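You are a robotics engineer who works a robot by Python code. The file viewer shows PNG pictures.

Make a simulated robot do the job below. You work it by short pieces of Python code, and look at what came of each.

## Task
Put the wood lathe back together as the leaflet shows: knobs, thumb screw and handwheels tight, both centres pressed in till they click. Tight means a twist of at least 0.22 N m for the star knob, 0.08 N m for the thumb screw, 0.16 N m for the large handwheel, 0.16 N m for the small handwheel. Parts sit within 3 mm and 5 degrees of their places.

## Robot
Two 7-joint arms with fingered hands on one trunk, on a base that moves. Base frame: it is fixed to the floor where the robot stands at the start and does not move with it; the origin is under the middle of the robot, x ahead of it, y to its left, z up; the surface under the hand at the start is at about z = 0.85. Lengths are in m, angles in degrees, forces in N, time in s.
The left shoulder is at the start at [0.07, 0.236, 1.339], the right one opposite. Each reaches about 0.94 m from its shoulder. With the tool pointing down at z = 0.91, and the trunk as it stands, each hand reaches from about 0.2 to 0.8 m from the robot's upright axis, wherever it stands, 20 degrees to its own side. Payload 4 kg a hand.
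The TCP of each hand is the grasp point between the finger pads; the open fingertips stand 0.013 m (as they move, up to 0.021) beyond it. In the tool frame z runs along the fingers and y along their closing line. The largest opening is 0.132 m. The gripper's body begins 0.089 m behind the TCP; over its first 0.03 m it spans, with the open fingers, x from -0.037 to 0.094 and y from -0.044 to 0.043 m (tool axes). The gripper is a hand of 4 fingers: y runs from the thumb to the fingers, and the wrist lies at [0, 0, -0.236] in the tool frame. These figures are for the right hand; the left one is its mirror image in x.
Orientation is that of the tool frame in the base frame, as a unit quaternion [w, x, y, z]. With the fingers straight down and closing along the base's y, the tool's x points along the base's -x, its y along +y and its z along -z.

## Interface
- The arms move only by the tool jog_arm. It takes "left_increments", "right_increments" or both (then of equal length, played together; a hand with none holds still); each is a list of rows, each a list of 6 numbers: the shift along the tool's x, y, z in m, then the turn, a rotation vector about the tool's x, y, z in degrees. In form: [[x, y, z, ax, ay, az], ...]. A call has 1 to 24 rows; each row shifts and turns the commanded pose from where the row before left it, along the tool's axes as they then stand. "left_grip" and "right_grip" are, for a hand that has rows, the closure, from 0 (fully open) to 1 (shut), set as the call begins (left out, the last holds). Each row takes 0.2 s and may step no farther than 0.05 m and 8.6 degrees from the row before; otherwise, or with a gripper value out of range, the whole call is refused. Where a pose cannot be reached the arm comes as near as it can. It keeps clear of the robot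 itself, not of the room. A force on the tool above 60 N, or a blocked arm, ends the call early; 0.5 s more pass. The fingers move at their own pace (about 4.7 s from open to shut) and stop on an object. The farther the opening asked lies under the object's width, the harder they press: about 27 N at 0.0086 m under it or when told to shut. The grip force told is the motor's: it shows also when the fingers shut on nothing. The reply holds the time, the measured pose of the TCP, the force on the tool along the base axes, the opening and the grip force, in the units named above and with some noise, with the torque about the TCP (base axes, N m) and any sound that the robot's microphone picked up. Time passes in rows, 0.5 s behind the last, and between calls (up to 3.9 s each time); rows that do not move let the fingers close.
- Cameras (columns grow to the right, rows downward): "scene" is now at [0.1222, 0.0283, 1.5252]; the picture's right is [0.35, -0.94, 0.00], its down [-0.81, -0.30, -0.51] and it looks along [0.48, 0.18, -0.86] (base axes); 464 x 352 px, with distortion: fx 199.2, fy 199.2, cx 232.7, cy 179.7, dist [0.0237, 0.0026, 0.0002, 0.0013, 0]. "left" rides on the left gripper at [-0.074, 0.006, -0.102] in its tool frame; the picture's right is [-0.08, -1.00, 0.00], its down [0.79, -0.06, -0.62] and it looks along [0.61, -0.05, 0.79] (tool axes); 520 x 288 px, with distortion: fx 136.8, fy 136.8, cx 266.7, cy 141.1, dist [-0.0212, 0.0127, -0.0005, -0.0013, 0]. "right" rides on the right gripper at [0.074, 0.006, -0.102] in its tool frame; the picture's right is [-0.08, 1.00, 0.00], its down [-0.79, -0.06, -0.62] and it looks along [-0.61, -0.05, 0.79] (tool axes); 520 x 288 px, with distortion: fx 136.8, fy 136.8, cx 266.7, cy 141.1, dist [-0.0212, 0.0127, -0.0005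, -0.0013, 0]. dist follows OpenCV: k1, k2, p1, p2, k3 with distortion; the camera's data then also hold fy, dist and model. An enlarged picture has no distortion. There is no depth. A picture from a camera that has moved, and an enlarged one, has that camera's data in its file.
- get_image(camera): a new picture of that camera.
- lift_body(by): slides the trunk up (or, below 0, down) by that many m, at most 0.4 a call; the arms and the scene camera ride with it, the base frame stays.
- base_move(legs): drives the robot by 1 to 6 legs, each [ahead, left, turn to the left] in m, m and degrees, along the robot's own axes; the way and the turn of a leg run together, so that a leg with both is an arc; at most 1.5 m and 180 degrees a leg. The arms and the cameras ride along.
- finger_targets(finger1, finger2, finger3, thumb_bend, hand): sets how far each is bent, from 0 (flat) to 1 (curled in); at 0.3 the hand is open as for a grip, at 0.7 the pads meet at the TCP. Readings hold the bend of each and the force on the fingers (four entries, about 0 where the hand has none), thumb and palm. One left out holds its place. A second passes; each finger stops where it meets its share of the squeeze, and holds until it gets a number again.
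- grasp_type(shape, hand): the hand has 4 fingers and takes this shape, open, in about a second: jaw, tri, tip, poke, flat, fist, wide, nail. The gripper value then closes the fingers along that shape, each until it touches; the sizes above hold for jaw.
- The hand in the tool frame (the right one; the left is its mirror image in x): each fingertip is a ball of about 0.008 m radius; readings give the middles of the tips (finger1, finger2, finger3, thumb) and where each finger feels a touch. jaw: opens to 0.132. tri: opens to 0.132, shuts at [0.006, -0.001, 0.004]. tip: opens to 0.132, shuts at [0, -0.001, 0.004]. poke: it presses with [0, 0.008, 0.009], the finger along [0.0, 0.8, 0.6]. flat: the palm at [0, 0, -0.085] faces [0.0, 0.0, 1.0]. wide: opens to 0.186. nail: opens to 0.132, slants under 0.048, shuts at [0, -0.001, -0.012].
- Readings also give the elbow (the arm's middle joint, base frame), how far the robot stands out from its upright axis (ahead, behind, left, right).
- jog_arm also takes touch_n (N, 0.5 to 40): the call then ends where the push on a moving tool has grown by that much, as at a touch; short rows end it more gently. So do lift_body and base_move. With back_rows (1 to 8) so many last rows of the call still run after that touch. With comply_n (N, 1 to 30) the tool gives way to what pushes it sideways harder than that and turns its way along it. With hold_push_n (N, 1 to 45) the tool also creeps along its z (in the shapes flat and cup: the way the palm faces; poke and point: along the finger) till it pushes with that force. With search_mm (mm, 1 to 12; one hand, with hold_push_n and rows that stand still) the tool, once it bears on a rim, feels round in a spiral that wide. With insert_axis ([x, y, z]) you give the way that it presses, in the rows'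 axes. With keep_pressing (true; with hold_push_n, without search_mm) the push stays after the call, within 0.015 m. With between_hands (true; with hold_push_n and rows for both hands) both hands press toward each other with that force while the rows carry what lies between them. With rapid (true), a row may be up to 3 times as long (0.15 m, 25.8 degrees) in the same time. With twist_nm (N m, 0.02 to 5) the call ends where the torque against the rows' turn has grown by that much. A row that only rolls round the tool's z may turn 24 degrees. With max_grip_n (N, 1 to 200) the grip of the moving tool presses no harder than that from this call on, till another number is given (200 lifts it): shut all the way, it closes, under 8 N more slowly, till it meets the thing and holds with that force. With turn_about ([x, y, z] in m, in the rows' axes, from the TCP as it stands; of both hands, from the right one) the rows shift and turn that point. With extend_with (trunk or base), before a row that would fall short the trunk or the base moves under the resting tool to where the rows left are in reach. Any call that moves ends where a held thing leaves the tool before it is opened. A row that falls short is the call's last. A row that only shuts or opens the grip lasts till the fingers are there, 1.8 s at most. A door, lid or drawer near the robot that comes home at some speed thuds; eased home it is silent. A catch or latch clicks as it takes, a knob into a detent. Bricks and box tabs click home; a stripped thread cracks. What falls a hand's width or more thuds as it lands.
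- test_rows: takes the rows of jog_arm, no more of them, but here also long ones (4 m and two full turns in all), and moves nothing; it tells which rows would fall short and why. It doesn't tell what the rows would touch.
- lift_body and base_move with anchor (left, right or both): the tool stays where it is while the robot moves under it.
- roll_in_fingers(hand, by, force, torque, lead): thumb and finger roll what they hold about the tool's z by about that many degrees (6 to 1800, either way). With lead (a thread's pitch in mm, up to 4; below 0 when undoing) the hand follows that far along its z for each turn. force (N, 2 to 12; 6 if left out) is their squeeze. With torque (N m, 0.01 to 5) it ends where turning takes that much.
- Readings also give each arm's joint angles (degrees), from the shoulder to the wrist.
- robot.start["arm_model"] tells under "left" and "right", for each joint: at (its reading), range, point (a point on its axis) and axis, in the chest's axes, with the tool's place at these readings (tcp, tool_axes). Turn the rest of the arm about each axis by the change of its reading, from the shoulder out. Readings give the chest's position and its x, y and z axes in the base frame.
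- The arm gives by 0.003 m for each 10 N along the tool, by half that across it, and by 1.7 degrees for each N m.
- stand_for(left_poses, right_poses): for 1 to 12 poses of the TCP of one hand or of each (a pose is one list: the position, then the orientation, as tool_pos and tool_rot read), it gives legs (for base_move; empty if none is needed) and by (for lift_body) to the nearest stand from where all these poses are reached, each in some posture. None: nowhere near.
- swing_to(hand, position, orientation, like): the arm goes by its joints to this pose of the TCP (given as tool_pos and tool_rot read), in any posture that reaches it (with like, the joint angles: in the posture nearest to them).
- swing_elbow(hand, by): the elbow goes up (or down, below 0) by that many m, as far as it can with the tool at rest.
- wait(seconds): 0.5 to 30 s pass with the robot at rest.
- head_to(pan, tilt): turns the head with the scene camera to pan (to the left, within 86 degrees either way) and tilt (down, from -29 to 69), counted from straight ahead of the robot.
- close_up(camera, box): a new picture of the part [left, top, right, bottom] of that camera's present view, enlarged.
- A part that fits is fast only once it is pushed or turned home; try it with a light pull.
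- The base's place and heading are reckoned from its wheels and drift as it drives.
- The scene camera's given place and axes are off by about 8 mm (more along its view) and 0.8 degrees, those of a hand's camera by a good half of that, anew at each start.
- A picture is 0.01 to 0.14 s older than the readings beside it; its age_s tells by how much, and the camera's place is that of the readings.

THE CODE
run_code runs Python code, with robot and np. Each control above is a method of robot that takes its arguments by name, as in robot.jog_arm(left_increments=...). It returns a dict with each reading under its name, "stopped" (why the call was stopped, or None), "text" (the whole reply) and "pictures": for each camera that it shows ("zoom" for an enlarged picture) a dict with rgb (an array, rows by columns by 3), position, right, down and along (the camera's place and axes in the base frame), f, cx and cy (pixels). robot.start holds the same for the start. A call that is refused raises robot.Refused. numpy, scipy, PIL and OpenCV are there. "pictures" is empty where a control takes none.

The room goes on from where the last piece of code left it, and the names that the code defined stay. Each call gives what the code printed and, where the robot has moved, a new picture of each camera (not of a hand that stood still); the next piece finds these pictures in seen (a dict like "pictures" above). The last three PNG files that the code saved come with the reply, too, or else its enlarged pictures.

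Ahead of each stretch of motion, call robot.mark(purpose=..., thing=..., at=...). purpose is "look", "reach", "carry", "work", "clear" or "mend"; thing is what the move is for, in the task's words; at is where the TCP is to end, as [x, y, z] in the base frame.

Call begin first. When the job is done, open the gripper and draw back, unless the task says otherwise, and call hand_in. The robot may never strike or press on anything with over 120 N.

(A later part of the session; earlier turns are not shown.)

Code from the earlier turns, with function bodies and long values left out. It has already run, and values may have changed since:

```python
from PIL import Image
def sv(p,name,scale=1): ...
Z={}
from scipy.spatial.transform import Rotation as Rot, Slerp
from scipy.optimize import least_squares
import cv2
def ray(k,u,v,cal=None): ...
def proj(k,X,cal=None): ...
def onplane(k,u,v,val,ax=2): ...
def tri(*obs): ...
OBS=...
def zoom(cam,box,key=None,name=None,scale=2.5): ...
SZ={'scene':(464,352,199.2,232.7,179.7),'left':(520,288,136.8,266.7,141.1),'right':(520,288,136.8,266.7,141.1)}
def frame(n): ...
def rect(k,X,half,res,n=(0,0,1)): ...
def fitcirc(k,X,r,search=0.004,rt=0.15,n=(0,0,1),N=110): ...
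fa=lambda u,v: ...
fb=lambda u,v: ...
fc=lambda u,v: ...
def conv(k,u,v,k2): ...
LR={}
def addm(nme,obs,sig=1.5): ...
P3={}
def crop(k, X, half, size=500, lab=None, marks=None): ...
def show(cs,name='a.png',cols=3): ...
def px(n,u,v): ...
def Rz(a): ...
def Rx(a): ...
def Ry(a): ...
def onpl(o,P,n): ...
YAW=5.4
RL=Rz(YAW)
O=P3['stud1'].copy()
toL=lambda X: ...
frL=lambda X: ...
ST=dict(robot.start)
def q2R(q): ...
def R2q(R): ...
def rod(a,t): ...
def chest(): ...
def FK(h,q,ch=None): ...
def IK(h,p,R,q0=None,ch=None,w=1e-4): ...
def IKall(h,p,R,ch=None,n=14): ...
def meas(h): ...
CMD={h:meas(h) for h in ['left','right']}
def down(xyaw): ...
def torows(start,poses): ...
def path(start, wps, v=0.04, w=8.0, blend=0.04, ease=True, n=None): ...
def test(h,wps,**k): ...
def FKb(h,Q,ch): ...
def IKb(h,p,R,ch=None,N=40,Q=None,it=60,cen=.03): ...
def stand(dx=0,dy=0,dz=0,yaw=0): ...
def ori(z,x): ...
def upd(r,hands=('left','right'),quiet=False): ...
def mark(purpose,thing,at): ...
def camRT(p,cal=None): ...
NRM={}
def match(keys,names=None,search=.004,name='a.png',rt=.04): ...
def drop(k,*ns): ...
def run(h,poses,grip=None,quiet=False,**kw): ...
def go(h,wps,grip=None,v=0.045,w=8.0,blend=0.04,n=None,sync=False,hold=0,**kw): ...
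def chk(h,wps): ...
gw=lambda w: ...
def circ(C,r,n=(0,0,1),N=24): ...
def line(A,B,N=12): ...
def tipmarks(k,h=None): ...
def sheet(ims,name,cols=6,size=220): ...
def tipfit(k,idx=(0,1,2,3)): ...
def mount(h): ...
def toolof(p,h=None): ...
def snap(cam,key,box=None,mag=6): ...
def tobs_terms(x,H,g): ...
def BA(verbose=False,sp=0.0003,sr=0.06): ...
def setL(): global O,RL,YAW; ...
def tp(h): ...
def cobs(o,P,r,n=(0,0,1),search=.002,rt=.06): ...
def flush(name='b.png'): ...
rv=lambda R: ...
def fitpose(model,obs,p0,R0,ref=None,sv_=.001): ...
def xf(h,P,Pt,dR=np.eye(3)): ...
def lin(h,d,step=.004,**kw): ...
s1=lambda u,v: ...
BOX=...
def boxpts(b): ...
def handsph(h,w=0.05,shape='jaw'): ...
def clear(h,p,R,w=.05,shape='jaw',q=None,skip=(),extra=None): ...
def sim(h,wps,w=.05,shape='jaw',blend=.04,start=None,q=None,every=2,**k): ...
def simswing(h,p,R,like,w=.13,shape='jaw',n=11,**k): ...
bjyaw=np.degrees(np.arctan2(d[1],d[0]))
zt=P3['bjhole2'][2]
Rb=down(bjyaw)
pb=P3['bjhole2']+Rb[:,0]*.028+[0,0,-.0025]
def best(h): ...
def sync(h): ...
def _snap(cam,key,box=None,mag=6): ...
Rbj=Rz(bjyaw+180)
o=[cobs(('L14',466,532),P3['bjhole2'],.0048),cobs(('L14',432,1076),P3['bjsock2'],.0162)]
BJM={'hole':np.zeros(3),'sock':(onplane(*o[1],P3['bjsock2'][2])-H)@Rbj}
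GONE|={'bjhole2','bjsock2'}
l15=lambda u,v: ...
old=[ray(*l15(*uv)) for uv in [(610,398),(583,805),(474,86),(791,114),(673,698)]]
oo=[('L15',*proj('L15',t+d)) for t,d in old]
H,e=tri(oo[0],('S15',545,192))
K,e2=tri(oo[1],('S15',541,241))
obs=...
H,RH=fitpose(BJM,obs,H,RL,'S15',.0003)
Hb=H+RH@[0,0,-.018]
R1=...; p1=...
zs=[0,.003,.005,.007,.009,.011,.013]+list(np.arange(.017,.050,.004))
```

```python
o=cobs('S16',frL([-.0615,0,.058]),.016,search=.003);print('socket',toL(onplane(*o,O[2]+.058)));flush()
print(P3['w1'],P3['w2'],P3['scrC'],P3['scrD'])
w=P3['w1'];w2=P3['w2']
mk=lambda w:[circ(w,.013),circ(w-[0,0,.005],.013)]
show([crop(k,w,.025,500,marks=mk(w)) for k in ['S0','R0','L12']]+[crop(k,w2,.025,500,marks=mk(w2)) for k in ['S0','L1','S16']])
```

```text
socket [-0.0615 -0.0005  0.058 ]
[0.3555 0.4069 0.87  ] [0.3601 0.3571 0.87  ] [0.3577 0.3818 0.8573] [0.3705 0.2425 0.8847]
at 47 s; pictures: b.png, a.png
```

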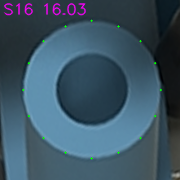

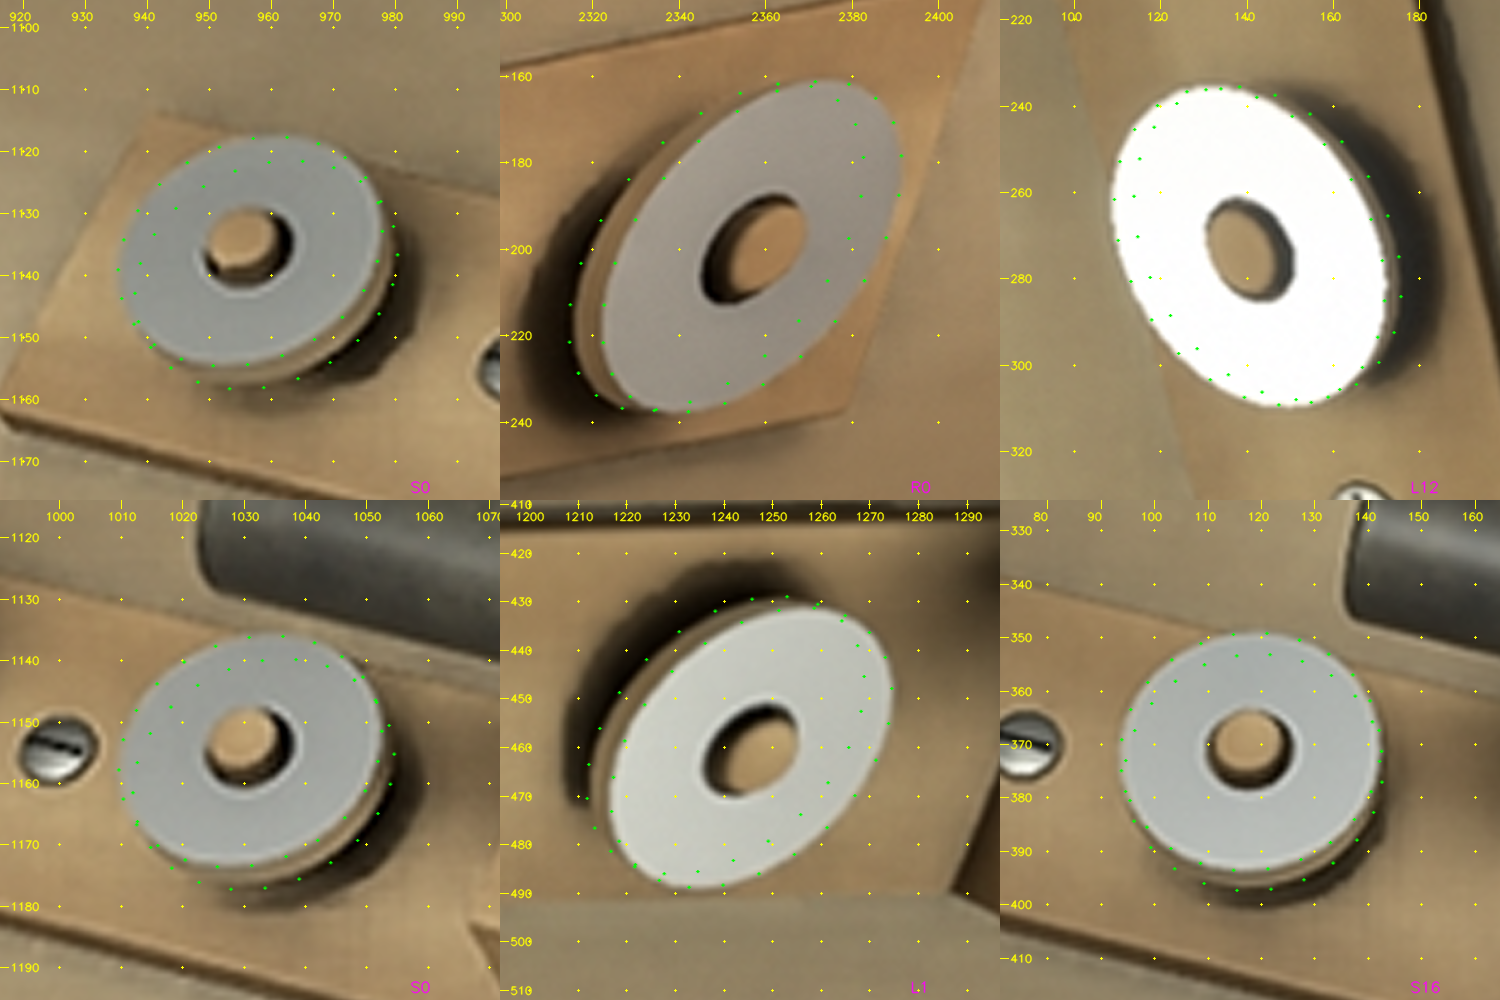

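```python
BOX['bj']=([-.079,-.021,0],[.0415,.021,.018]);BOX['sock']=([-.0775,-.014,0],[-.0455,.014,.058])
pw1=P3['w1']+[0,0,.002];Rw1=down(255)
mark('clear','tool rest base (banjo)',frL([-.03,0,.1]))
run('left',[CMD['left']],grip=gw(.058),quiet=True)
p0=meas('left')[0]
mark('reach','washer',pw1)
r=go('left',[(p0+[0,0,.085],None),(frL([-.14,.08,.1]),down(230)),(frL([-.155,.19,.075]),Rw1)],sync=True,v=.04)
print(clear('left',*meas('left'),.132,'tip'))
r=upd(robot.grasp_type(shape='tip',hand='left'),('left',));print(ST['left_fingertips'],ST['left_bend'])
snap('left','L17',[180,0,360,200]);match(['L17'],['w1','w2','scrC','scrA','crack','live'],search=.003,name='b.png');BA(['w1'])
```

```text
t 52.4 stopped: None {"left joints allow a turn about the tool's z of": [160.0, -180.0]}
  left pos [0.3503 0.3968 1.0005] L [-0.1561  0.1905  0.0747] err mm [-1.2  0.3 -0.3] deg [ 0.2  0.3 -0.4] F [0.2, -0.3, -0.8] M [0.03, -0.02, 0.02] w 0.058 g 0.0 [0.1, 0.0, 0.0, 0.1, 0.1, 0.0] q [ 128   43 -124  143  -66   12  -11]
[('head', (27, 29)), ('spindle', (62, 29)), ('bed', (71, 28))]
t 53.3 stopped: None {}
  left pos [0.3502 0.3969 1.0005] L [-0.1562  0.1906  0.0747] err mm [-1.3  0.4 -0.3] deg [-0.   0.3 -0.4] F [-0.5, 0.3, -0.6] M [0.04, -0.03, 0.02] w 0.1278 g 0.1 [0.0, 0.1, 0.0, 0.0, 0.1, 0.1] q [ 128   43 -124  143  -66   12  -11]
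[[-0.0225, 0.097, -0.0081], [-0.0003, 0.0726, 0.0048], [0.023, 0.0983, -0.008], [-0.0005, -0.0719, 0.0053]] [0.07, 0.31, 0.06, 0.32]
scene [5.5 2.  1.9] [ 0.27 -0.38  0.11] +- [0.5 0.7 0.4] [0.06 0.05 0.05]
left [ 2.8 -0.9  0.8] [-0.13 -0.23  0.36] +- [0.3 0.3 0.3] [0.05 0.05 0.05]
right [2.2 1.5 1.5] [ 0.18  0.02 -0.18] +- [0.2 0.3 0.3] [0.06 0.05 0.05]
ET {0: array([ 0.5 ,  2.26, -0.06])}
w1 [0.3554 0.4068 0.8701] L [-0.1502  0.2    -0.0557] [0.3 0.2 0.4] {'L12': 0.0, 'S13': 0.1, 'S15': 0.1, 'S16': 0.1, 'L17': 0.0}
cost 89 380 {'S13': (0.03, 0.018), 'L15': (0.46, 0.031), 'S15': (0.09, 0.011), 'S16': (0.05, 0.029), 'L17': (0.32, 0.076)}
at 53 s; pictures: scene, left, b.png
```

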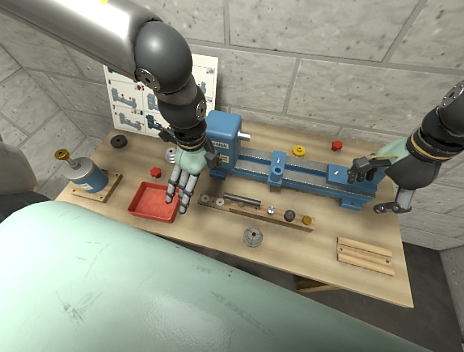

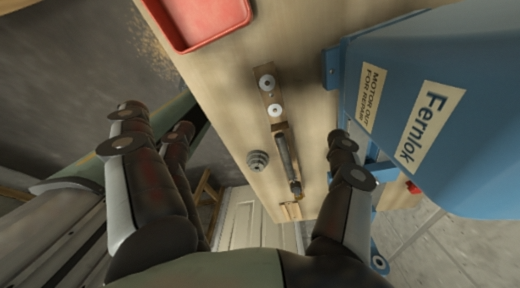

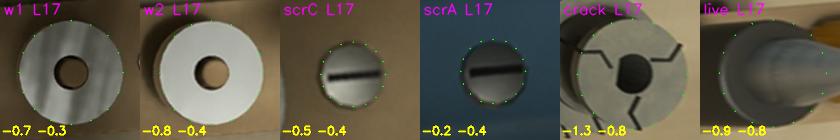

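```python
def handsph(h,w=0.05,shape='jaw'):
    s=1 if h=='right' else -1;S=[]
    for x in (-.018,.018):
        for y in (-.022,.022):
            for z in (-.107,-.13): S.append([x,y,z,.023])
    S+=[[0,0,-.16,.04],[0,0,-.2,.043],[0,0,-.236,.05],[s*.078,.006,-.105,.018],[s*.055,.004,-.112,.013]]
    def fing(x,sg,y,r,z=.005,b=1):
        T=np.array([x,sg*y,z]);B=np.array([x,sg*.03,-.088]);K=(T+B)/2+np.array([0,sg*(.024-.15*y),.008])*b;K2=T*.55+K*.45+np.array([0,sg*.004,0])*b
        return [[*T,r],[*K2,r+.002],[*K,r+.003],[*((K+B)/2),r+.003],[*((K+K2)/2),r+.002]]
    for i,x in enumerate((.023,0,-.023)):
        spare=(shape in('tip','nail') and i!=1) or (shape=='tri' and i==2)
        S+=fing(s*x,1,.1 if spare else w/2+.008,.008,-.008 if spare else .005,.3 if spare else 1)
    return np.array(S+fing(0,-1,w/2+.009,.009)+([[.045,.0,-.112,.012]] if h=='left' else []))
X,e=tri(('S13',254,530),fb(1137,114));print('tray corner',toL(X),e)
BOX['tray']=([-.29,.262,-.08],[-.155,.42,-.04]);BOX['crack']=([-.256,-.003,-.08],[-.202,.051,-.042])
pw1=P3['w1']+[0,0,.002];Rw1=down(272);print(clear('left',pw1,Rw1,.04,'tip',skip=['table']))
sync('left');mark('reach','washer',pw1)
r=go('left',[(pw1+[0,0,.06],Rw1),(pw1+[0,0,.018],Rw1)],grip=gw(.038),n=14)
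snap('left','L18',[200,40,330,190]);match(['L18'],['w1','w2','scrC'],search=.003,name='b.png');BA(['w1'])
def tool_reg(k):
    p=Z[k];d=p.get('d',np.zeros(6));camRT(p);R=p['R0']@Rot.from_rotvec(d[3:]).as_matrix();t=np.array(p['position'])+p['R0']@d[:3];m,Rm=mount(p['cam']);Rt=R@Rm.T;return t-Rt@m,Rt
print(tool_reg('L18')[0]-pw1,meas('left')[0]-pw1,ST['left_fingertips'])
show([crop('L18',pw1,.05,700,marks=tipmarks('L18'))])
```

```text
tray corner [-0.1472  0.2731 -0.0271] [0.7042 0.7042]
[('tray', (25, 13)), ('bar', (41, 33)), ('head', (42, 30))]
t 56.5 stopped: None {"left joints allow a turn about the tool's z of": [170.0, -170.0]}
  left pos [0.3566 0.4065 0.8908] L [-0.149   0.1995 -0.035 ] err mm [ 1.2 -0.3  0.7] deg [ 0.2 -0.2  0.3] F [0.4, 0.2, 0.7] M [0.02, -0.02, -0.02] w 0.0383 g 0.1 [0.0, 0.1, 0.1, 0.1, 0.0, 0.0] q [ 106   44 -125  136  -65   -9   -1]
scene [5.3 2.2 2. ] [ 0.3  -0.37  0.11] +- [0.5 0.6 0.4] [0.06 0.05 0.05]
left [ 2.6 -0.9  0.7] [-0.11 -0.22  0.38] +- [0.3 0.3 0.3] [0.05 0.05 0.05]
right [2.2 1.4 1.5] [ 0.15  0.01 -0.17] +- [0.2 0.3 0.3] [0.06 0.05 0.05]
ET {0: array([ 0.49,  2.24, -0.06])}
w1 [0.3556 0.407  0.8698] L [-0.1499  0.2001 -0.056 ] [0.2 0.2 0.4] {'S13': 0.0, 'S15': 0.1, 'S16': 0.1, 'L17': 0.2, 'L18': 0.6}
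cost 105 386 {'L15': (0.47, 0.032), 'S15': (0.1, 0.012), 'S16': (0.06, 0.029), 'L17': (0.54, 0.108), 'L18': (0.73, 0.084)}
[ 0.0017 -0.0017  0.0172] [ 0.0012 -0.0003  0.0187] [[-0.0236, 0.1025, -0.0118], [-0.0006, 0.0268, 0.005], [0.0237, 0.1008, -0.01], [-0.0003, -0.0296, 0.0036]]
at 57 s; pictures: scene, left, b.png, a.png
```

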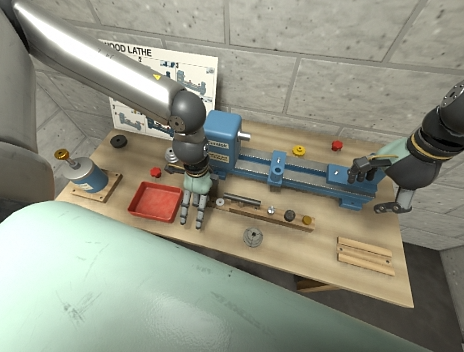

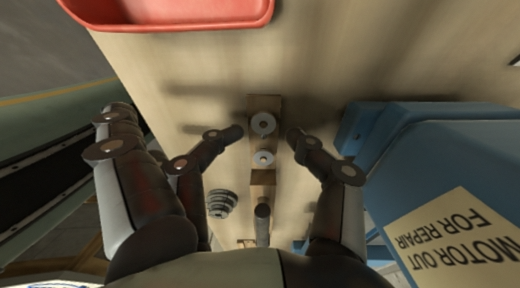

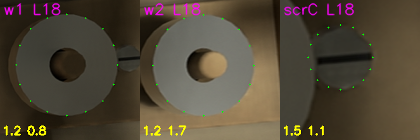

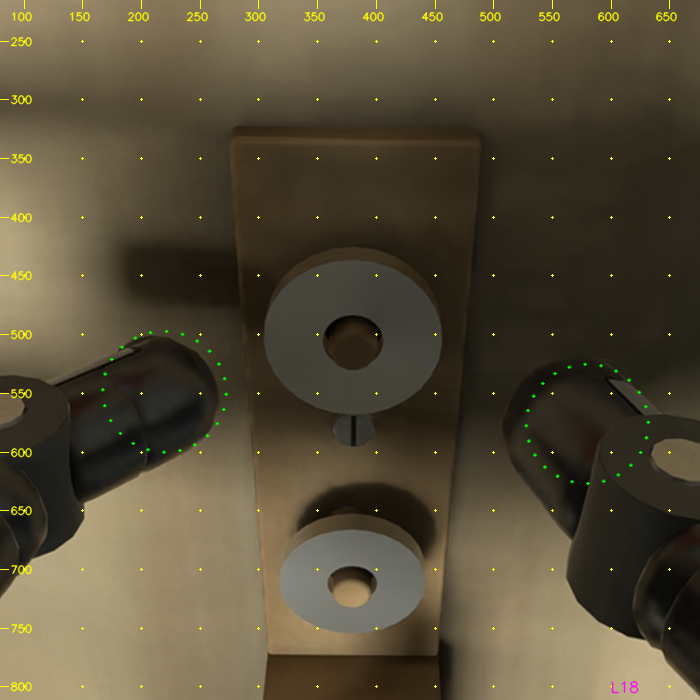

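```python
def syncreg(h,k):
    a=tool_reg(k);b=meas(h);CMD[h]=(a[0]*.8+b[0]*.2,Rot.from_matrix([a[1],b[1]]).mean(weights=[.7,.3]).as_matrix())
syncreg('left','L18');pw1=P3['w1']+[0,0,.002]
r=go('left',[(pw1,Rw1)],grip=gw(.032),n=3)
r=run('left',[CMD['left']],grip=gw(.015),max_grip_n=8);print(ST['left_fingertips'])
snap('left','L19',[220,90,320,190]);show([crop('L19',pw1,.04,700,marks=tipmarks('L19'))])
```

```text
t 57.7 stopped: None {"left joints allow a turn about the tool's z of": [170.0, -170.0]}
  left pos [0.3553 0.4088 0.8727] L [-0.15    0.2019 -0.0531] err mm [-0.3  1.8  0.9] deg [-0.1 -0.4  0.3] F [0.1, 0.1, 0.9] M [0.01, 0.0, -0.01] w 0.0323 g 0.1 [0.1, 0.0, 0.1, 0.0, 0.0, 0.0] q [ 103   45 -125  135  -65  -11   -3]
t 59.2 stopped: None {'left_mean force': [-0.05, -0.12, 0.17], 'left_touch': [None, [0.0017, 0.0125, 0.0051], None, [-0.0015, -0.011, 0.0029]], 'right_mean force': [0.01, 0.04, -0.21], "left joints allow a turn about the tool's z of": [170.0, -170.0]}
  left pos [0.3553 0.4087 0.8727] L [-0.15    0.2018 -0.0531] err mm [-0.3  1.7  0.9] deg [-0.1 -0.4  0.3] F [-0.3, 0.7, -0.1] M [-0.01, 0.02, -0.01] w 0.0217 g 8.1 [0.1, 6.5, 0.0, 0.0, 6.5, 0.0] q [ 103   45 -125  135  -65  -11   -3]
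[[-0.0229, 0.0915, -0.003], [-0.0002, 0.0175, 0.0042], [0.0229, 0.0925, -0.0034], [0.0006, -0.0187, 0.0037]]
at 59 s; pictures: scene, left, a.png
```

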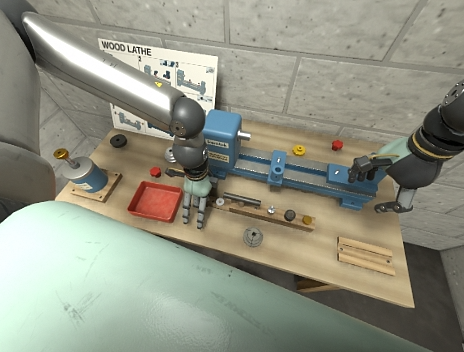

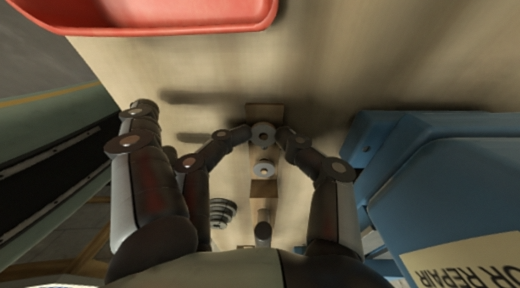

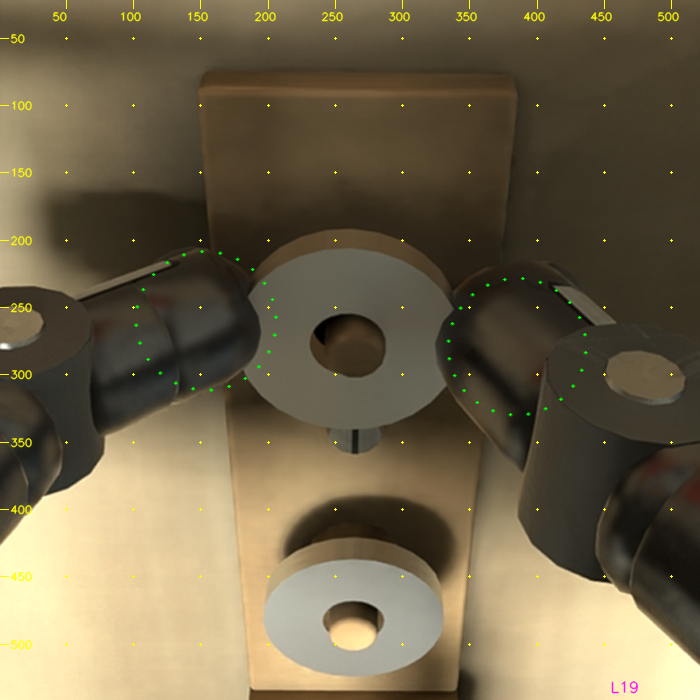

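```python
GONE|={'w1'}
Rs1=down(235);ph=P3['stud1']+[0,0,.03]
wl=[(CMD['left'][0]+[0,0,.04],Rw1),(frL([-.135,.11,.085]),down(255)),(frL([-.06,.02,.105]),Rs1),(ph+[0,0,.025],Rs1),(ph,Rs1)]
sim('left',wl+[(frL([0,0,.032]),Rs1)],.026,'tip');chk('left',wl)
```

```text
0 [-0.15   0.201 -0.033] [ 106   46 -124  136  -66   -8   -3] 8 [('tray', (28, 13)), ('table', (29, 28)), ('head', (44, 30))]
2 [-0.143  0.155  0.035] [ 118   37 -122  137  -65    5   -1] 7 [('bar', (25, 18)), ('head', (38, 30)), ('bed', (66, 29))]
4 [-0.123  0.097  0.086] [ 125   27 -119  130  -61   17   -8] 13 [('head', (47, 30)), ('spindle', (57, 30)), ('bar', (64, 18))]
6 [-0.069  0.033  0.101] [ 125   16 -119  114  -59   24  -26] 24 [('sock', (30, 28)), ('head', (54, 11)), ('bj', (69, 28))]
8 [-0.002  0.001  0.082] [ 120    8 -122   96  -59   27  -38] 24 [('sock', (26, 18)), ('spindle', (32, 17)), ('head', (40, 13))]
10 [0.    0.    0.032] [ 113    8 -122   95  -59   21  -39] 24 [('bj', (0, 28)), ('sock', (9, 22)), ('bed', (18, 28))]
every row is in reach
at 59 s; pictures: scene
```

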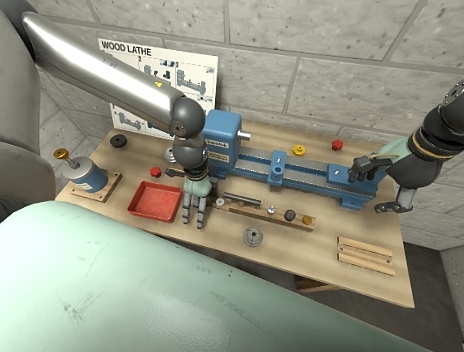

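```python
Rs1=down(228);wl=[wl[0],wl[1]]+[(p,Rs1) for p,R in wl[2:]]
mark('carry','washer',frL([0,0,.033]))
r=go('left',wl,v=.03,blend=.03)
snap('left','L20',[200,60,330,200]);snap('scene','S20',[200,130,370,250])
match(['S20'],['w2','scrA','scrC','crack','live','thumb','stud2'],search=.002,name='b.png');BA()
show([crop('L20',ph,.045,750),crop('S20',ph,.05,750)])
```

```text
t 62.5 stopped: None {'left_touch': [None, [0.0002, 0.0125, 0.0048], None, [-0.0006, -0.0131, 0.003]], "left joints allow a turn about the tool's z of": [140.0, -220.0]}
  left pos [0.5229 0.2228 0.9908] L [-0.0003  0.0013  0.065 ] err mm [-0.5  1.2  1. ] deg [-0.1 -0.   0.2] F [-0.4, -0.1, -0.1] M [0.0, 0.05, -0.02] w 0.0215 g 8.0 [0.1, 6.5, 0.1, 0.0, 6.6, 0.0] q [ 112   11 -115   95  -67   20  -48]
scene [5.3 2.2 2. ] [ 0.31 -0.37  0.11] +- [0.5 0.6 0.4] [0.06 0.04 0.05]
left [ 2.6 -0.9  0.7] [-0.11 -0.22  0.38] +- [0.3 0.3 0.3] [0.05 0.05 0.05]
right [2.2 1.4 1.5] [ 0.15  0.02 -0.17] +- [0.2 0.3 0.3] [0.06 0.05 0.05]
ET {0: array([ 0.49,  2.23, -0.06])}
cost 106 400 {'S15': (0.09, 0.01), 'S16': (0.05, 0.027), 'L17': (0.54, 0.108), 'L18': (0.74, 0.084), 'S20': (0.07, 0.017)}
at 62 s; pictures: scene, left, b.png, a.png
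```

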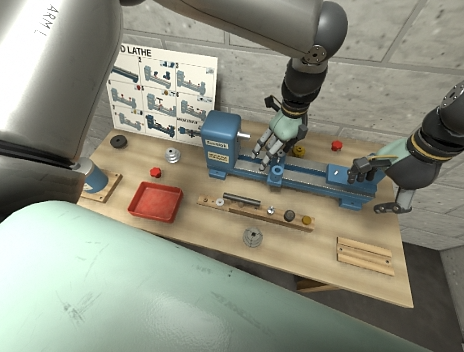

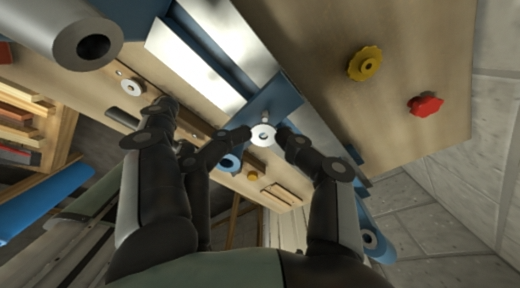

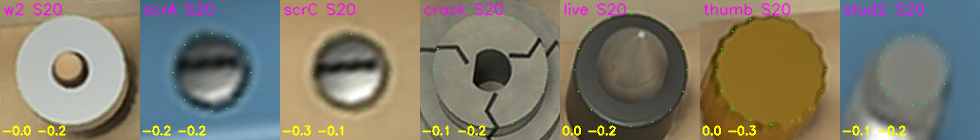

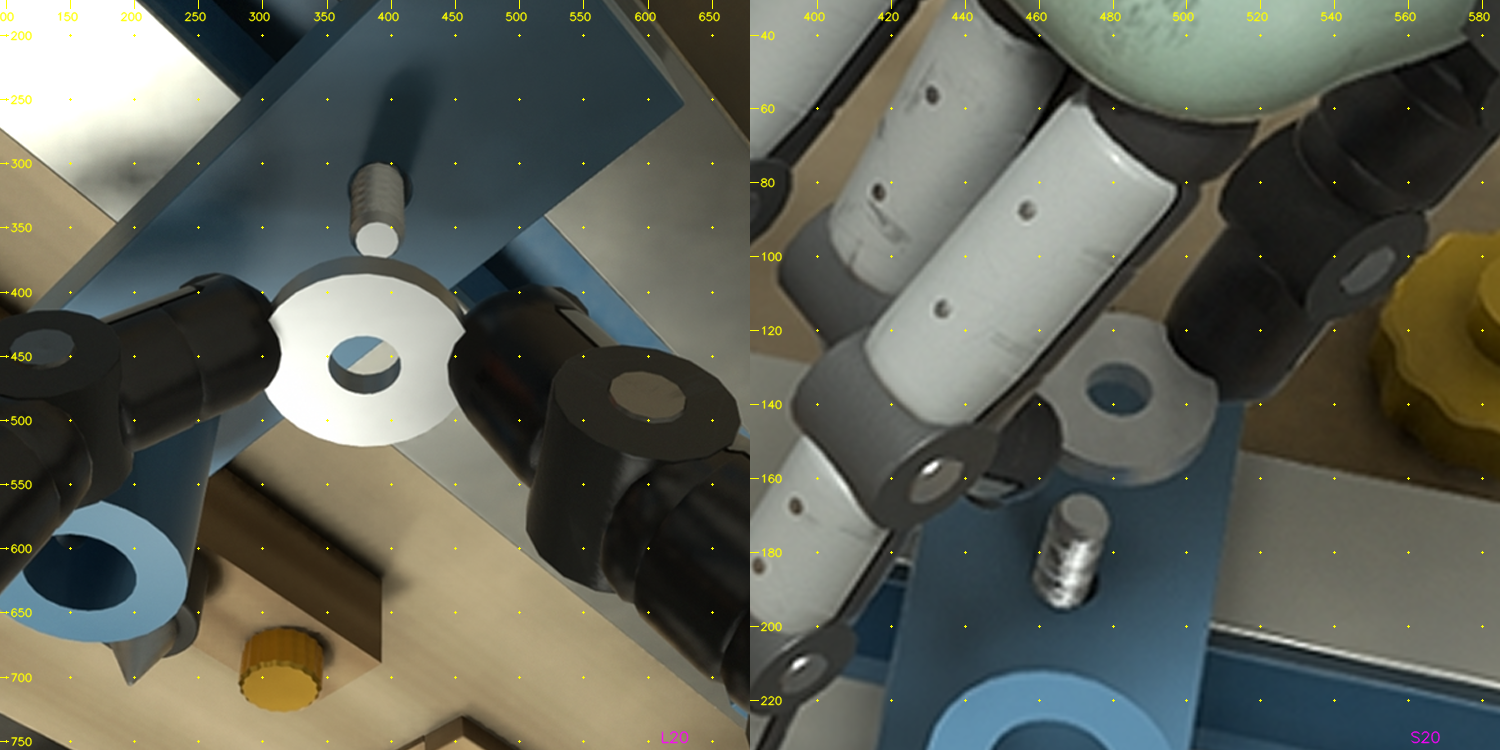

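```python
def revpts(k,C,n,prims):
    # prims: ('c',s,r) circle at axial s; ('l',s0,s1,r) cylinder silhouette. returns points and tangents
    t=camRT(Z[k])[1];P=[];T=[];a,b,n=frame(n)
    for pr in prims:
        if pr[0]=='c':
            th=np.linspace(0,2*np.pi,48,endpoint=False);u=np.cos(th)[:,None]*a+np.sin(th)[:,None]*b
            p=C+n*pr[1]+pr[2]*u;m=np.ones(len(p),bool)
            if len(pr)>3: m=((t-p)*u).sum(1)*pr[3]>0
            P.append(p[m]);T.append(np.cross(n,u)[m])
        else:
            v=t-C;v=v-n*(v@n);D=np.linalg.norm(v);v/=D;w=np.cross(n,v);r=pr[3]
            for sg in (1,-1):
                o=r*(r/D*v+sg*np.sqrt(1-(r/D)**2)*w);P.append(C+o+np.linspace(pr[1],pr[2],14)[:,None]*n);T.append(np.tile(n,(14,1)))
    return np.vstack(P),np.vstack(T)
def fitrev(views,C,n,rng=.0015,sn=20,iters=6,name=None,half=.03,prior=None,size=500,quiet=False):
    C=np.array(C,float);n0=np.array(n,float)/np.linalg.norm(n);n=n0.copy();a0,b0,_=frame(n0)
    for k in views:
        if 'fl' not in Z[k]: Z[k]['fl']=cv2.GaussianBlur(np.sqrt(Z[k]['rgb'].astype(np.float32)+4),(0,0),.8)
    for it in range(iters):
        D=[]
        for k,prims in views.items():
            P,T=revpts(k,C,n,prims);uv=proj(k,P);tv=proj(k,P+1e-4*T)-uv;nv=np.stack([-tv[:,1],tv[:,0]],1);nv/=np.linalg.norm(nv,axis=1,keepdims=True)+1e-12
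            R,t=camRT(Z[k]);sc=Z[k]['f']/((C-t)@R[:,2]);rr=max(1.6,rng*sc*.6**it);s=np.arange(-rr-.5,rr+.51,.25)
            xy=(uv[:,None]+s[None,:,None]*nv[:,None]).astype(np.float32);pf=cv2.remap(Z[k]['fl'],xy[...,0],xy[...,1],cv2.INTER_CUBIC)
            g=np.linalg.norm(pf[:,4:]-pf[:,:-4],axis=-1);j=g.argmax(1);gm=g.max(1);ok=(j>0)&(j<g.shape[1]-1)&(gm>.2)
            D.append((k,P[ok]-C,(uv+s[2:-2][j][:,None]*nv)[ok],nv[ok],np.minimum(gm[ok]/1.,1)**.5))
        def f(x):
            dR=Rot.from_rotvec(x[3]*a0+x[4]*b0).as_matrix();nn=dR@n
            r=[((proj(k,C+x[:3]+P@dR.T)-q)*nv).sum(1)*w for k,P,q,nv,w in D];r=np.concatenate(r);s_=max(.6,3*.5**it)
            r=np.sign(r)*s_*np.sqrt(np.log1p((r/s_)**2))
            return np.r_[r,nn@a0/np.radians(sn)*2,nn@b0/np.radians(sn)*2,x[:3]/.01,[] if prior is None else prior(C+x[:3],nn)]
        s=least_squares(f,np.zeros(5),x_scale=[1e-3]*3+[1e-2]*2);C=C+s.x[:3];n=Rot.from_rotvec(s.x[3]*a0+s.x[4]*b0).apply(n)
    if not quiet: print('fitrev L',toL(C),'nL',(n@RL).round(3),'rms',np.sqrt((s.fun**2).mean()).round(2),[len(d[1]) for d in D])
    if name: show([crop(k,C,half,size,marks=[revpts(k,C,n,p)[0]]) for k,p in views.items()],name)
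    return C,n
match(['L20','S20'],['stud1'],search=.003,name='b.png');BA(['stud1'])
C,e=tri(px('a',364,365),px('a',1119,389));print(toL(C),e)
WP=[('c',0,.013),('c',0,.0044)]
C,n=fitrev({'L20':WP,'S20':WP},C,[0,0,1],name='a.png',half=.02)
```

```text
scene [5.4 2.3 2.1] [ 0.32 -0.38  0.1 ] +- [0.5 0.6 0.4] [0.06 0.04 0.05]
left [ 2.6 -0.7  0.8] [-0.09 -0.21  0.36] +- [0.3 0.3 0.3] [0.05 0.05 0.05]
right [2.2 1.4 1.6] [ 0.15  0.03 -0.17] +- [0.2 0.3 0.3] [0.06 0.05 0.05]
ET {0: array([ 0.57,  2.24, -0.06])}
stud1 [0.5236 0.2217 0.9596] L [0.0004 0.0001 0.0337] [0.2 0.2 0.4] {'S11': 0.0, 'L12': 0.6, 'S13': 0.2, 'L20': 0.5, 'S20': 0.2}
cost 112 404 {'S16': (0.05, 0.027), 'L17': (0.57, 0.114), 'L18': (0.7, 0.079), 'L20': (0.47, 0.05), 'S20': (0.09, 0.016)}
[-0.0011  0.0005  0.0624] [0.0407 0.0407]
fitrev L [-0.0011  0.0005  0.0625] nL [-0.01  -0.003  1.   ] rms 0.22 [86, 77]
at 62 s; pictures: b.png, a.png
```

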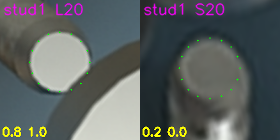

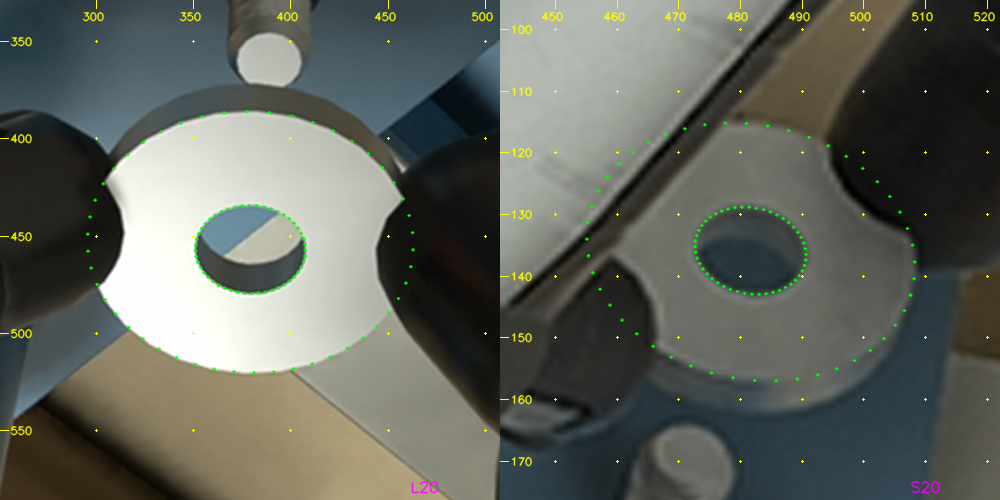

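```python
setL()
p1,R1=xf('left',C,P3['stud1']+[0,0,.017])
r=run('left',[(p1-[0,0,z],R1) for z in (0,.006,.010)])
snap('left','L21',[230,105,305,165]);snap('scene','S21',[245,135,315,185])
match(['S21'],['stud1'],search=.001,name='b.png');drop('S21','stud1')
C,n=fitrev({'L21':WP,'S21':WP},P3['stud1']+[0,0,.007],[0,0,1],name='a.png',half=.02,rng=.002)
C2,n=fitrev({'S21':WP},C,[0,0,1],sn=.3,prior=lambda c,n:[(c[2]-C[2])/.0002])
```

```text
YAW 5.2845319933572625 [0.5236 0.2217 0.9257]
t 63.4 stopped: None {'left_touch': [None, [0.0006, 0.0132, 0.0048], None, [-0.0008, -0.012, 0.0024]], "left joints allow a turn about the tool's z of": [140.0, -220.0]}
  left pos [0.5231 0.2225 0.969 ] L [-0.0005  0.0009  0.0433] err mm [-1.8  1.1  0.9] deg [-0.1 -0.   0.2] F [-0.4, -0.5, 0.0] M [0.03, 0.01, -0.03] w 0.0215 g 8.1 [0.0, 6.5, 0.0, 0.0, 6.5, 0.0] q [ 110   10 -116   94  -66   18  -48]
fitrev L [ 0.0009 -0.0008  0.0406] nL [-0.002  0.006  1.   ] rms 0.4 [87, 81]
fitrev L [ 0.0007 -0.0003  0.0406] nL [-0.  0.  1.] rms 0.27 [83]
at 63 s; pictures: scene, left, b.png, a.png
```

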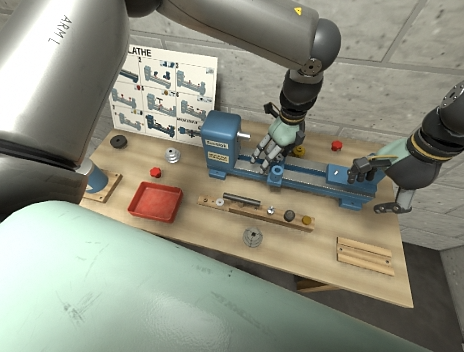

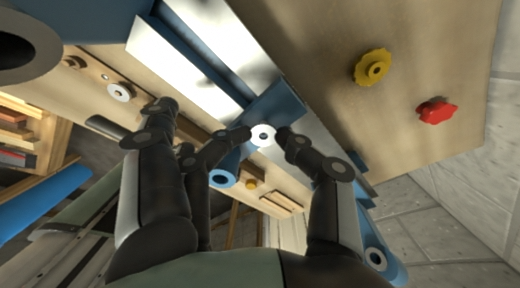

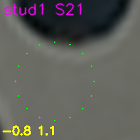

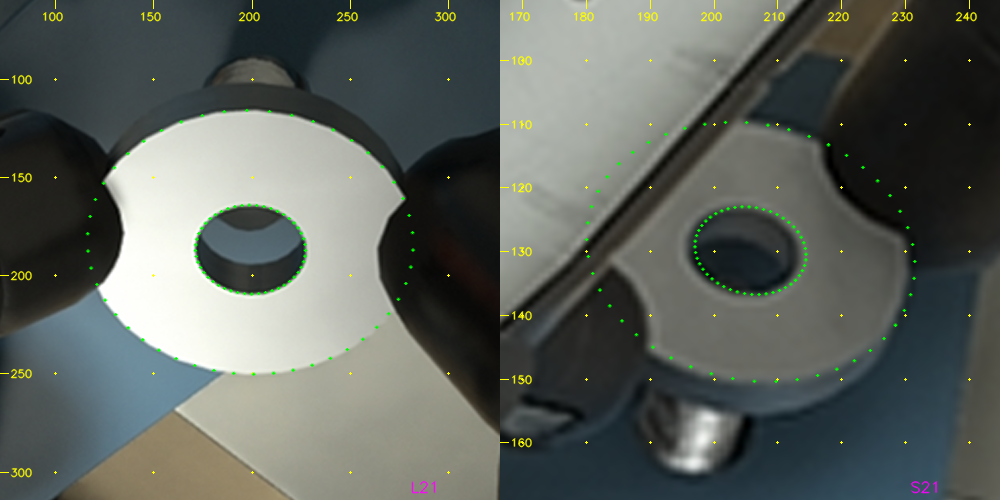

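```python
r=lin('left',RL@[-.0002,.0001,-.0105],.0021,touch_n=3)
snap('left','L22',[230,105,305,165]);snap('scene','S22',[245,135,315,185])
C,n=fitrev({'L22':WP,'S22':WP},C+[0,0,meas('left')[0][2]-.969],[0,0,1],name='a.png',half=.02,rng=.002)
```

```text
t 65.1 stopped: None {'left_touch': [None, [0.0015, 0.0131, 0.005], None, [-0.0015, -0.0117, 0.0032]], "left joints allow a turn about the tool's z of": [140.0, -220.0]}
  left pos [0.524  0.2219 0.9587] L [0.0004 0.0002 0.033 ] err mm [-0.7  0.5  1.1] deg [-0.1 -0.   0.2] F [0.4, -1.0, 0.1] M [0.01, -0.03, -0.06] w 0.0215 g 8.0 [0.0, 6.6, 0.0, 0.1, 6.5, 0.0] q [ 109   10 -116   94  -66   17  -48]
fitrev L [0.0003 0.0005 0.0305] nL [-0.025 -0.014  1.   ] rms 0.45 [70, 66]
at 65 s; pictures: scene, left, a.png
```

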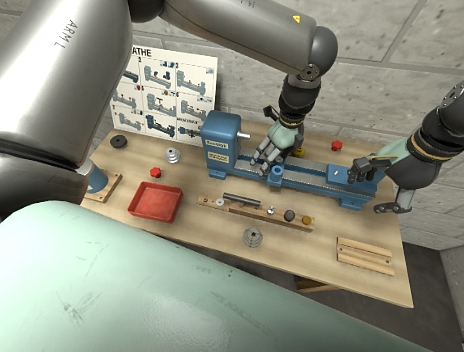

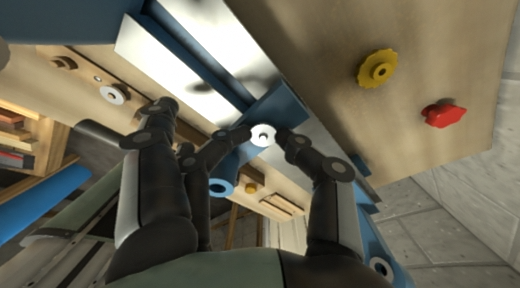

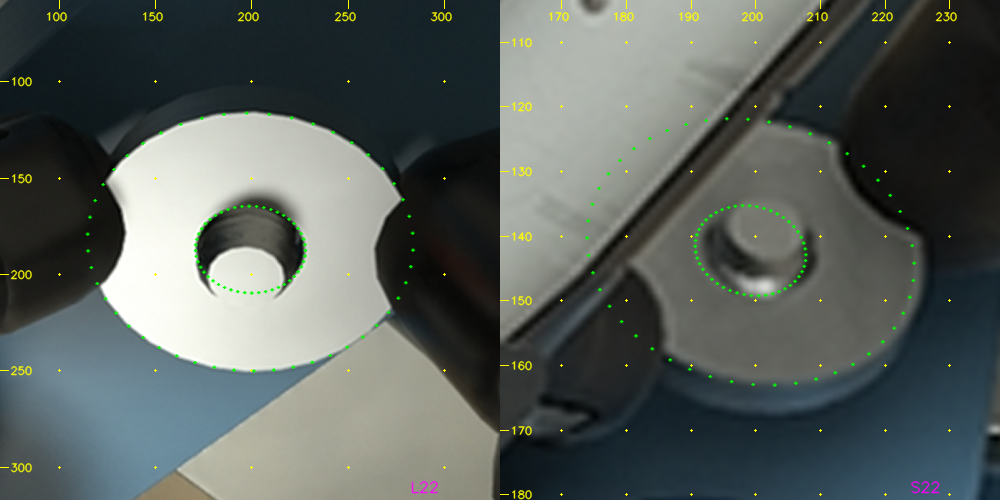

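```python
K1,e=tri(*OBS['knob1']);K2,e2=tri(*OBS['knob2'],('L12',771,937));print(K1,e,K2,e2)
mark('clear','washer',frL([0,0,.09]))
run('left',[CMD['left']],grip=gw(.034),quiet=True)
Rk=down(250);wl=[(frL([0,0,.105]),None),(frL([-.07,.02,.11]),down(235)),(frL([-.15,.14,.10]),Rk),(K1+[-.02,-.06,.12],Rk),(K1+[0,0,.06],Rk)]
sim('left',[(p,CMD['left'][1] if R is None else R) for p,R in wl],.05,'tip',every=3)
mark('reach','star knob',K1)
r=go('left',wl,grip=gw(.052),v=.04)
snap('left','L23',[170,0,400,200]);snap('scene','S23',[100,110,380,250])
match(['S23','L23'],['w2','scrA','scrC','crack','live','thumb','stud2','stud1','pulley','disc'],search=.003,name='b.png')
sheet([(k,rect(k,K1,.03,.0002)) for k in ['S0','L0','L1','S23','L23']]+[('w',crop('S23',P3['stud1'],.04,300)[2])]+[(k,rect(k,K2,.03,.0002)) for k in ['S0','R0','L12','S15','S6']],'a.png',size=250)
```

```text
[0.3858 0.607  0.8827] [1.0435 1.0435] [0.7268 0.0351 0.8767] [1.1928 0.5389 1.6282]
0 [ 0.    -0.     0.054] [ 114    9 -120   95  -62   21  -47] 21 [('sock', (16, 19)), ('spindle', (22, 17)), ('bj', (22, 28))]
3 [-0.067  0.026  0.109] [ 125   15 -119  113  -60   24  -29] 24 [('sock', (37, 28)), ('head', (60, 15)), ('bj', (77, 28))]
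6 [-0.138  0.126  0.101] [ 129   32 -120  136  -62   18  -13] 8 [('head', (40, 30)), ('spindle', (71, 30)), ('bar', (80, 18))]
9 [-0.138  0.247  0.088] [ 132   56 -128  140  -72   13  -31] 3 [('head', (33, 30)), ('spindle', (67, 30)), ('bed', (94, 28))]
12 [-0.118  0.36   0.054] [ 130   76 -131  131  -83    6  -58] 1 [('tray', (82, 18)), ('spindle', (94, 30)), ('motor', (103, 13))]
14 [-0.102  0.396  0.017] [ 120   79 -127  123  -81    1  -68] 2 [('tray', (49, 18)), ('motor', (67, 13)), ('table', (79, 28))]
t 70.9 stopped: None {"left joints allow a turn about the tool's z of": [100.0, -240.0]}
  left pos [0.3852 0.6075 0.9436] L [-0.1023  0.3969  0.0179] err mm [-0.6  0.5  0.9] deg [0.  0.2 0. ] F [-0.4, -0.8, -0.4] M [0.02, 0.0, 0.01] w 0.051 g 0.1 [0.0, 0.1, 0.0, 0.0, 0.1, 0.0] q [ 124   79 -130  124  -81    1  -67]
at 71 s; pictures: scene, left, b.png, a.png
```

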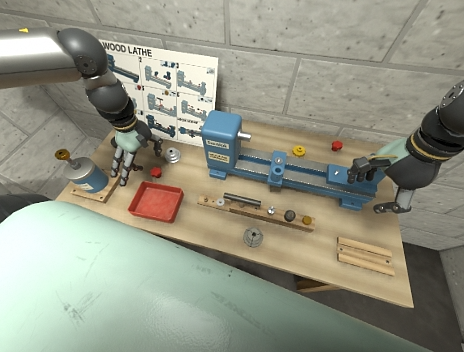

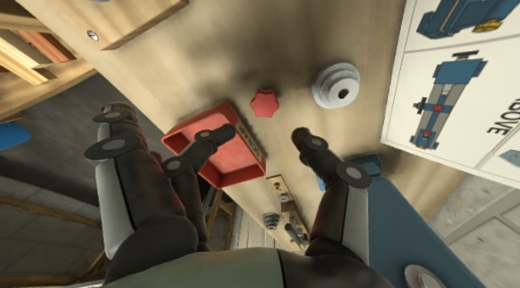

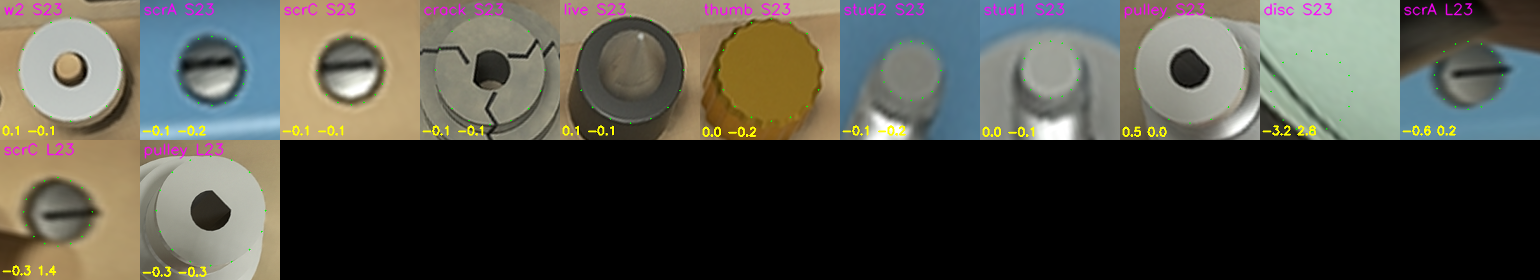

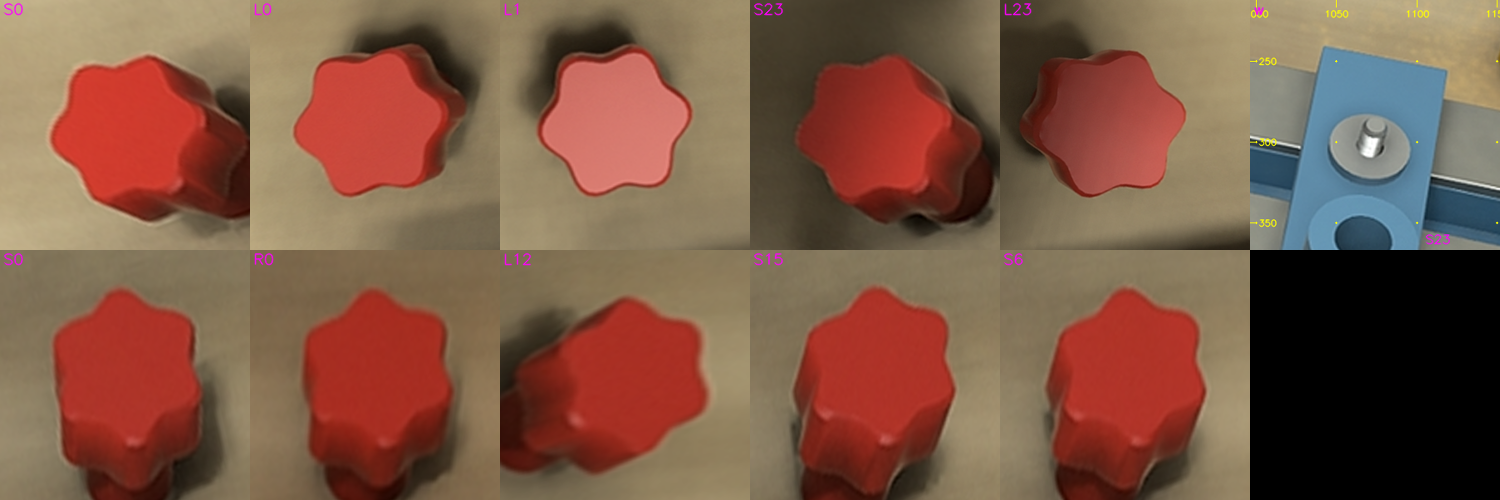

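```python
drop('S23','disc');BA()
print(clear('right',*meas('right'),.132,'tip'))
pw2=P3['w2']+[0,0,.002]
for hd in (110,120,130):
    Rw2=down(hd);print(hd,clear('right',pw2,Rw2,.03,'tip',skip=['table']))
    chk('right',[(pw2+[0,-.05,.13],Rw2),(pw2+[0,0,.09],Rw2),(pw2,Rw2),(pw2+[0,0,.1],Rw2),(frL([-.02,-.15,.08]),down(100)),(frL([0,-.173,.033]),down(100))])
for hd in (85,95,105,115,125): print(hd,clear('right',frL([0,-.1735,.033]),down(hd),.034,'tip',skip=['tsbase','bed']))
```

```text
scene [5.4 2.2 2.1] [ 0.3  -0.38  0.08] +- [0.5 0.6 0.4] [0.06 0.04 0.04]
left [ 2.6 -0.9  0.8] [-0.13 -0.2   0.35] +- [0.2 0.3 0.3] [0.05 0.05 0.04]
right [2.3 1.4 1.6] [ 0.16  0.03 -0.19] +- [0.2 0.3 0.3] [0.06 0.05 0.05]
ET {0: array([ 0.57,  2.2 , -0.06])}
cost 117 428 {'L18': (0.76, 0.085), 'L20': (0.49, 0.051), 'S20': (0.09, 0.014), 'L23': (0.17, 0.041), 'S23': (0.06, 0.018)}
[('quill', (31, 23)), ('ts', (35, 24)), ('tsbase', (90, 18))]
110 [('bed', (-6, 23)), ('head', (6, 24)), ('rack', (15, 29))]
right hand would fall short: row 1, 2, 3, 4, 5 (row 1: joint 5, 7 at its end (1 is at the shoulder); short by 0.1 m and 4.0 degrees; another posture of the arm reaches the last pose; with extend_with the robot looks for a place from which the rows are in reach)
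120 [('bed', (-4, 23)), ('head', (7, 24)), ('rack', (8, 29))]
every row is in reach
130 [('bed', (1, 23)), ('rack', (2, 29)), ('head', (11, 24))]
every row is in reach
85 [('ts', (12, 2)), ('quill', (13, 2)), ('table', (95, 28))]
95 [('ts', (15, 2)), ('quill', (15, 2)), ('table', (95, 28))]
105 [('ts', (12, 0)), ('quill', (13, 0)), ('table', (95, 28))]
115 [('ts', (10, 0)), ('quill', (10, 0)), ('table', (95, 28))]
125 [('ts', (8, 0)), ('quill', (9, 0)), ('bj', (85, 13))]
at 71 s; pictures: scene
```

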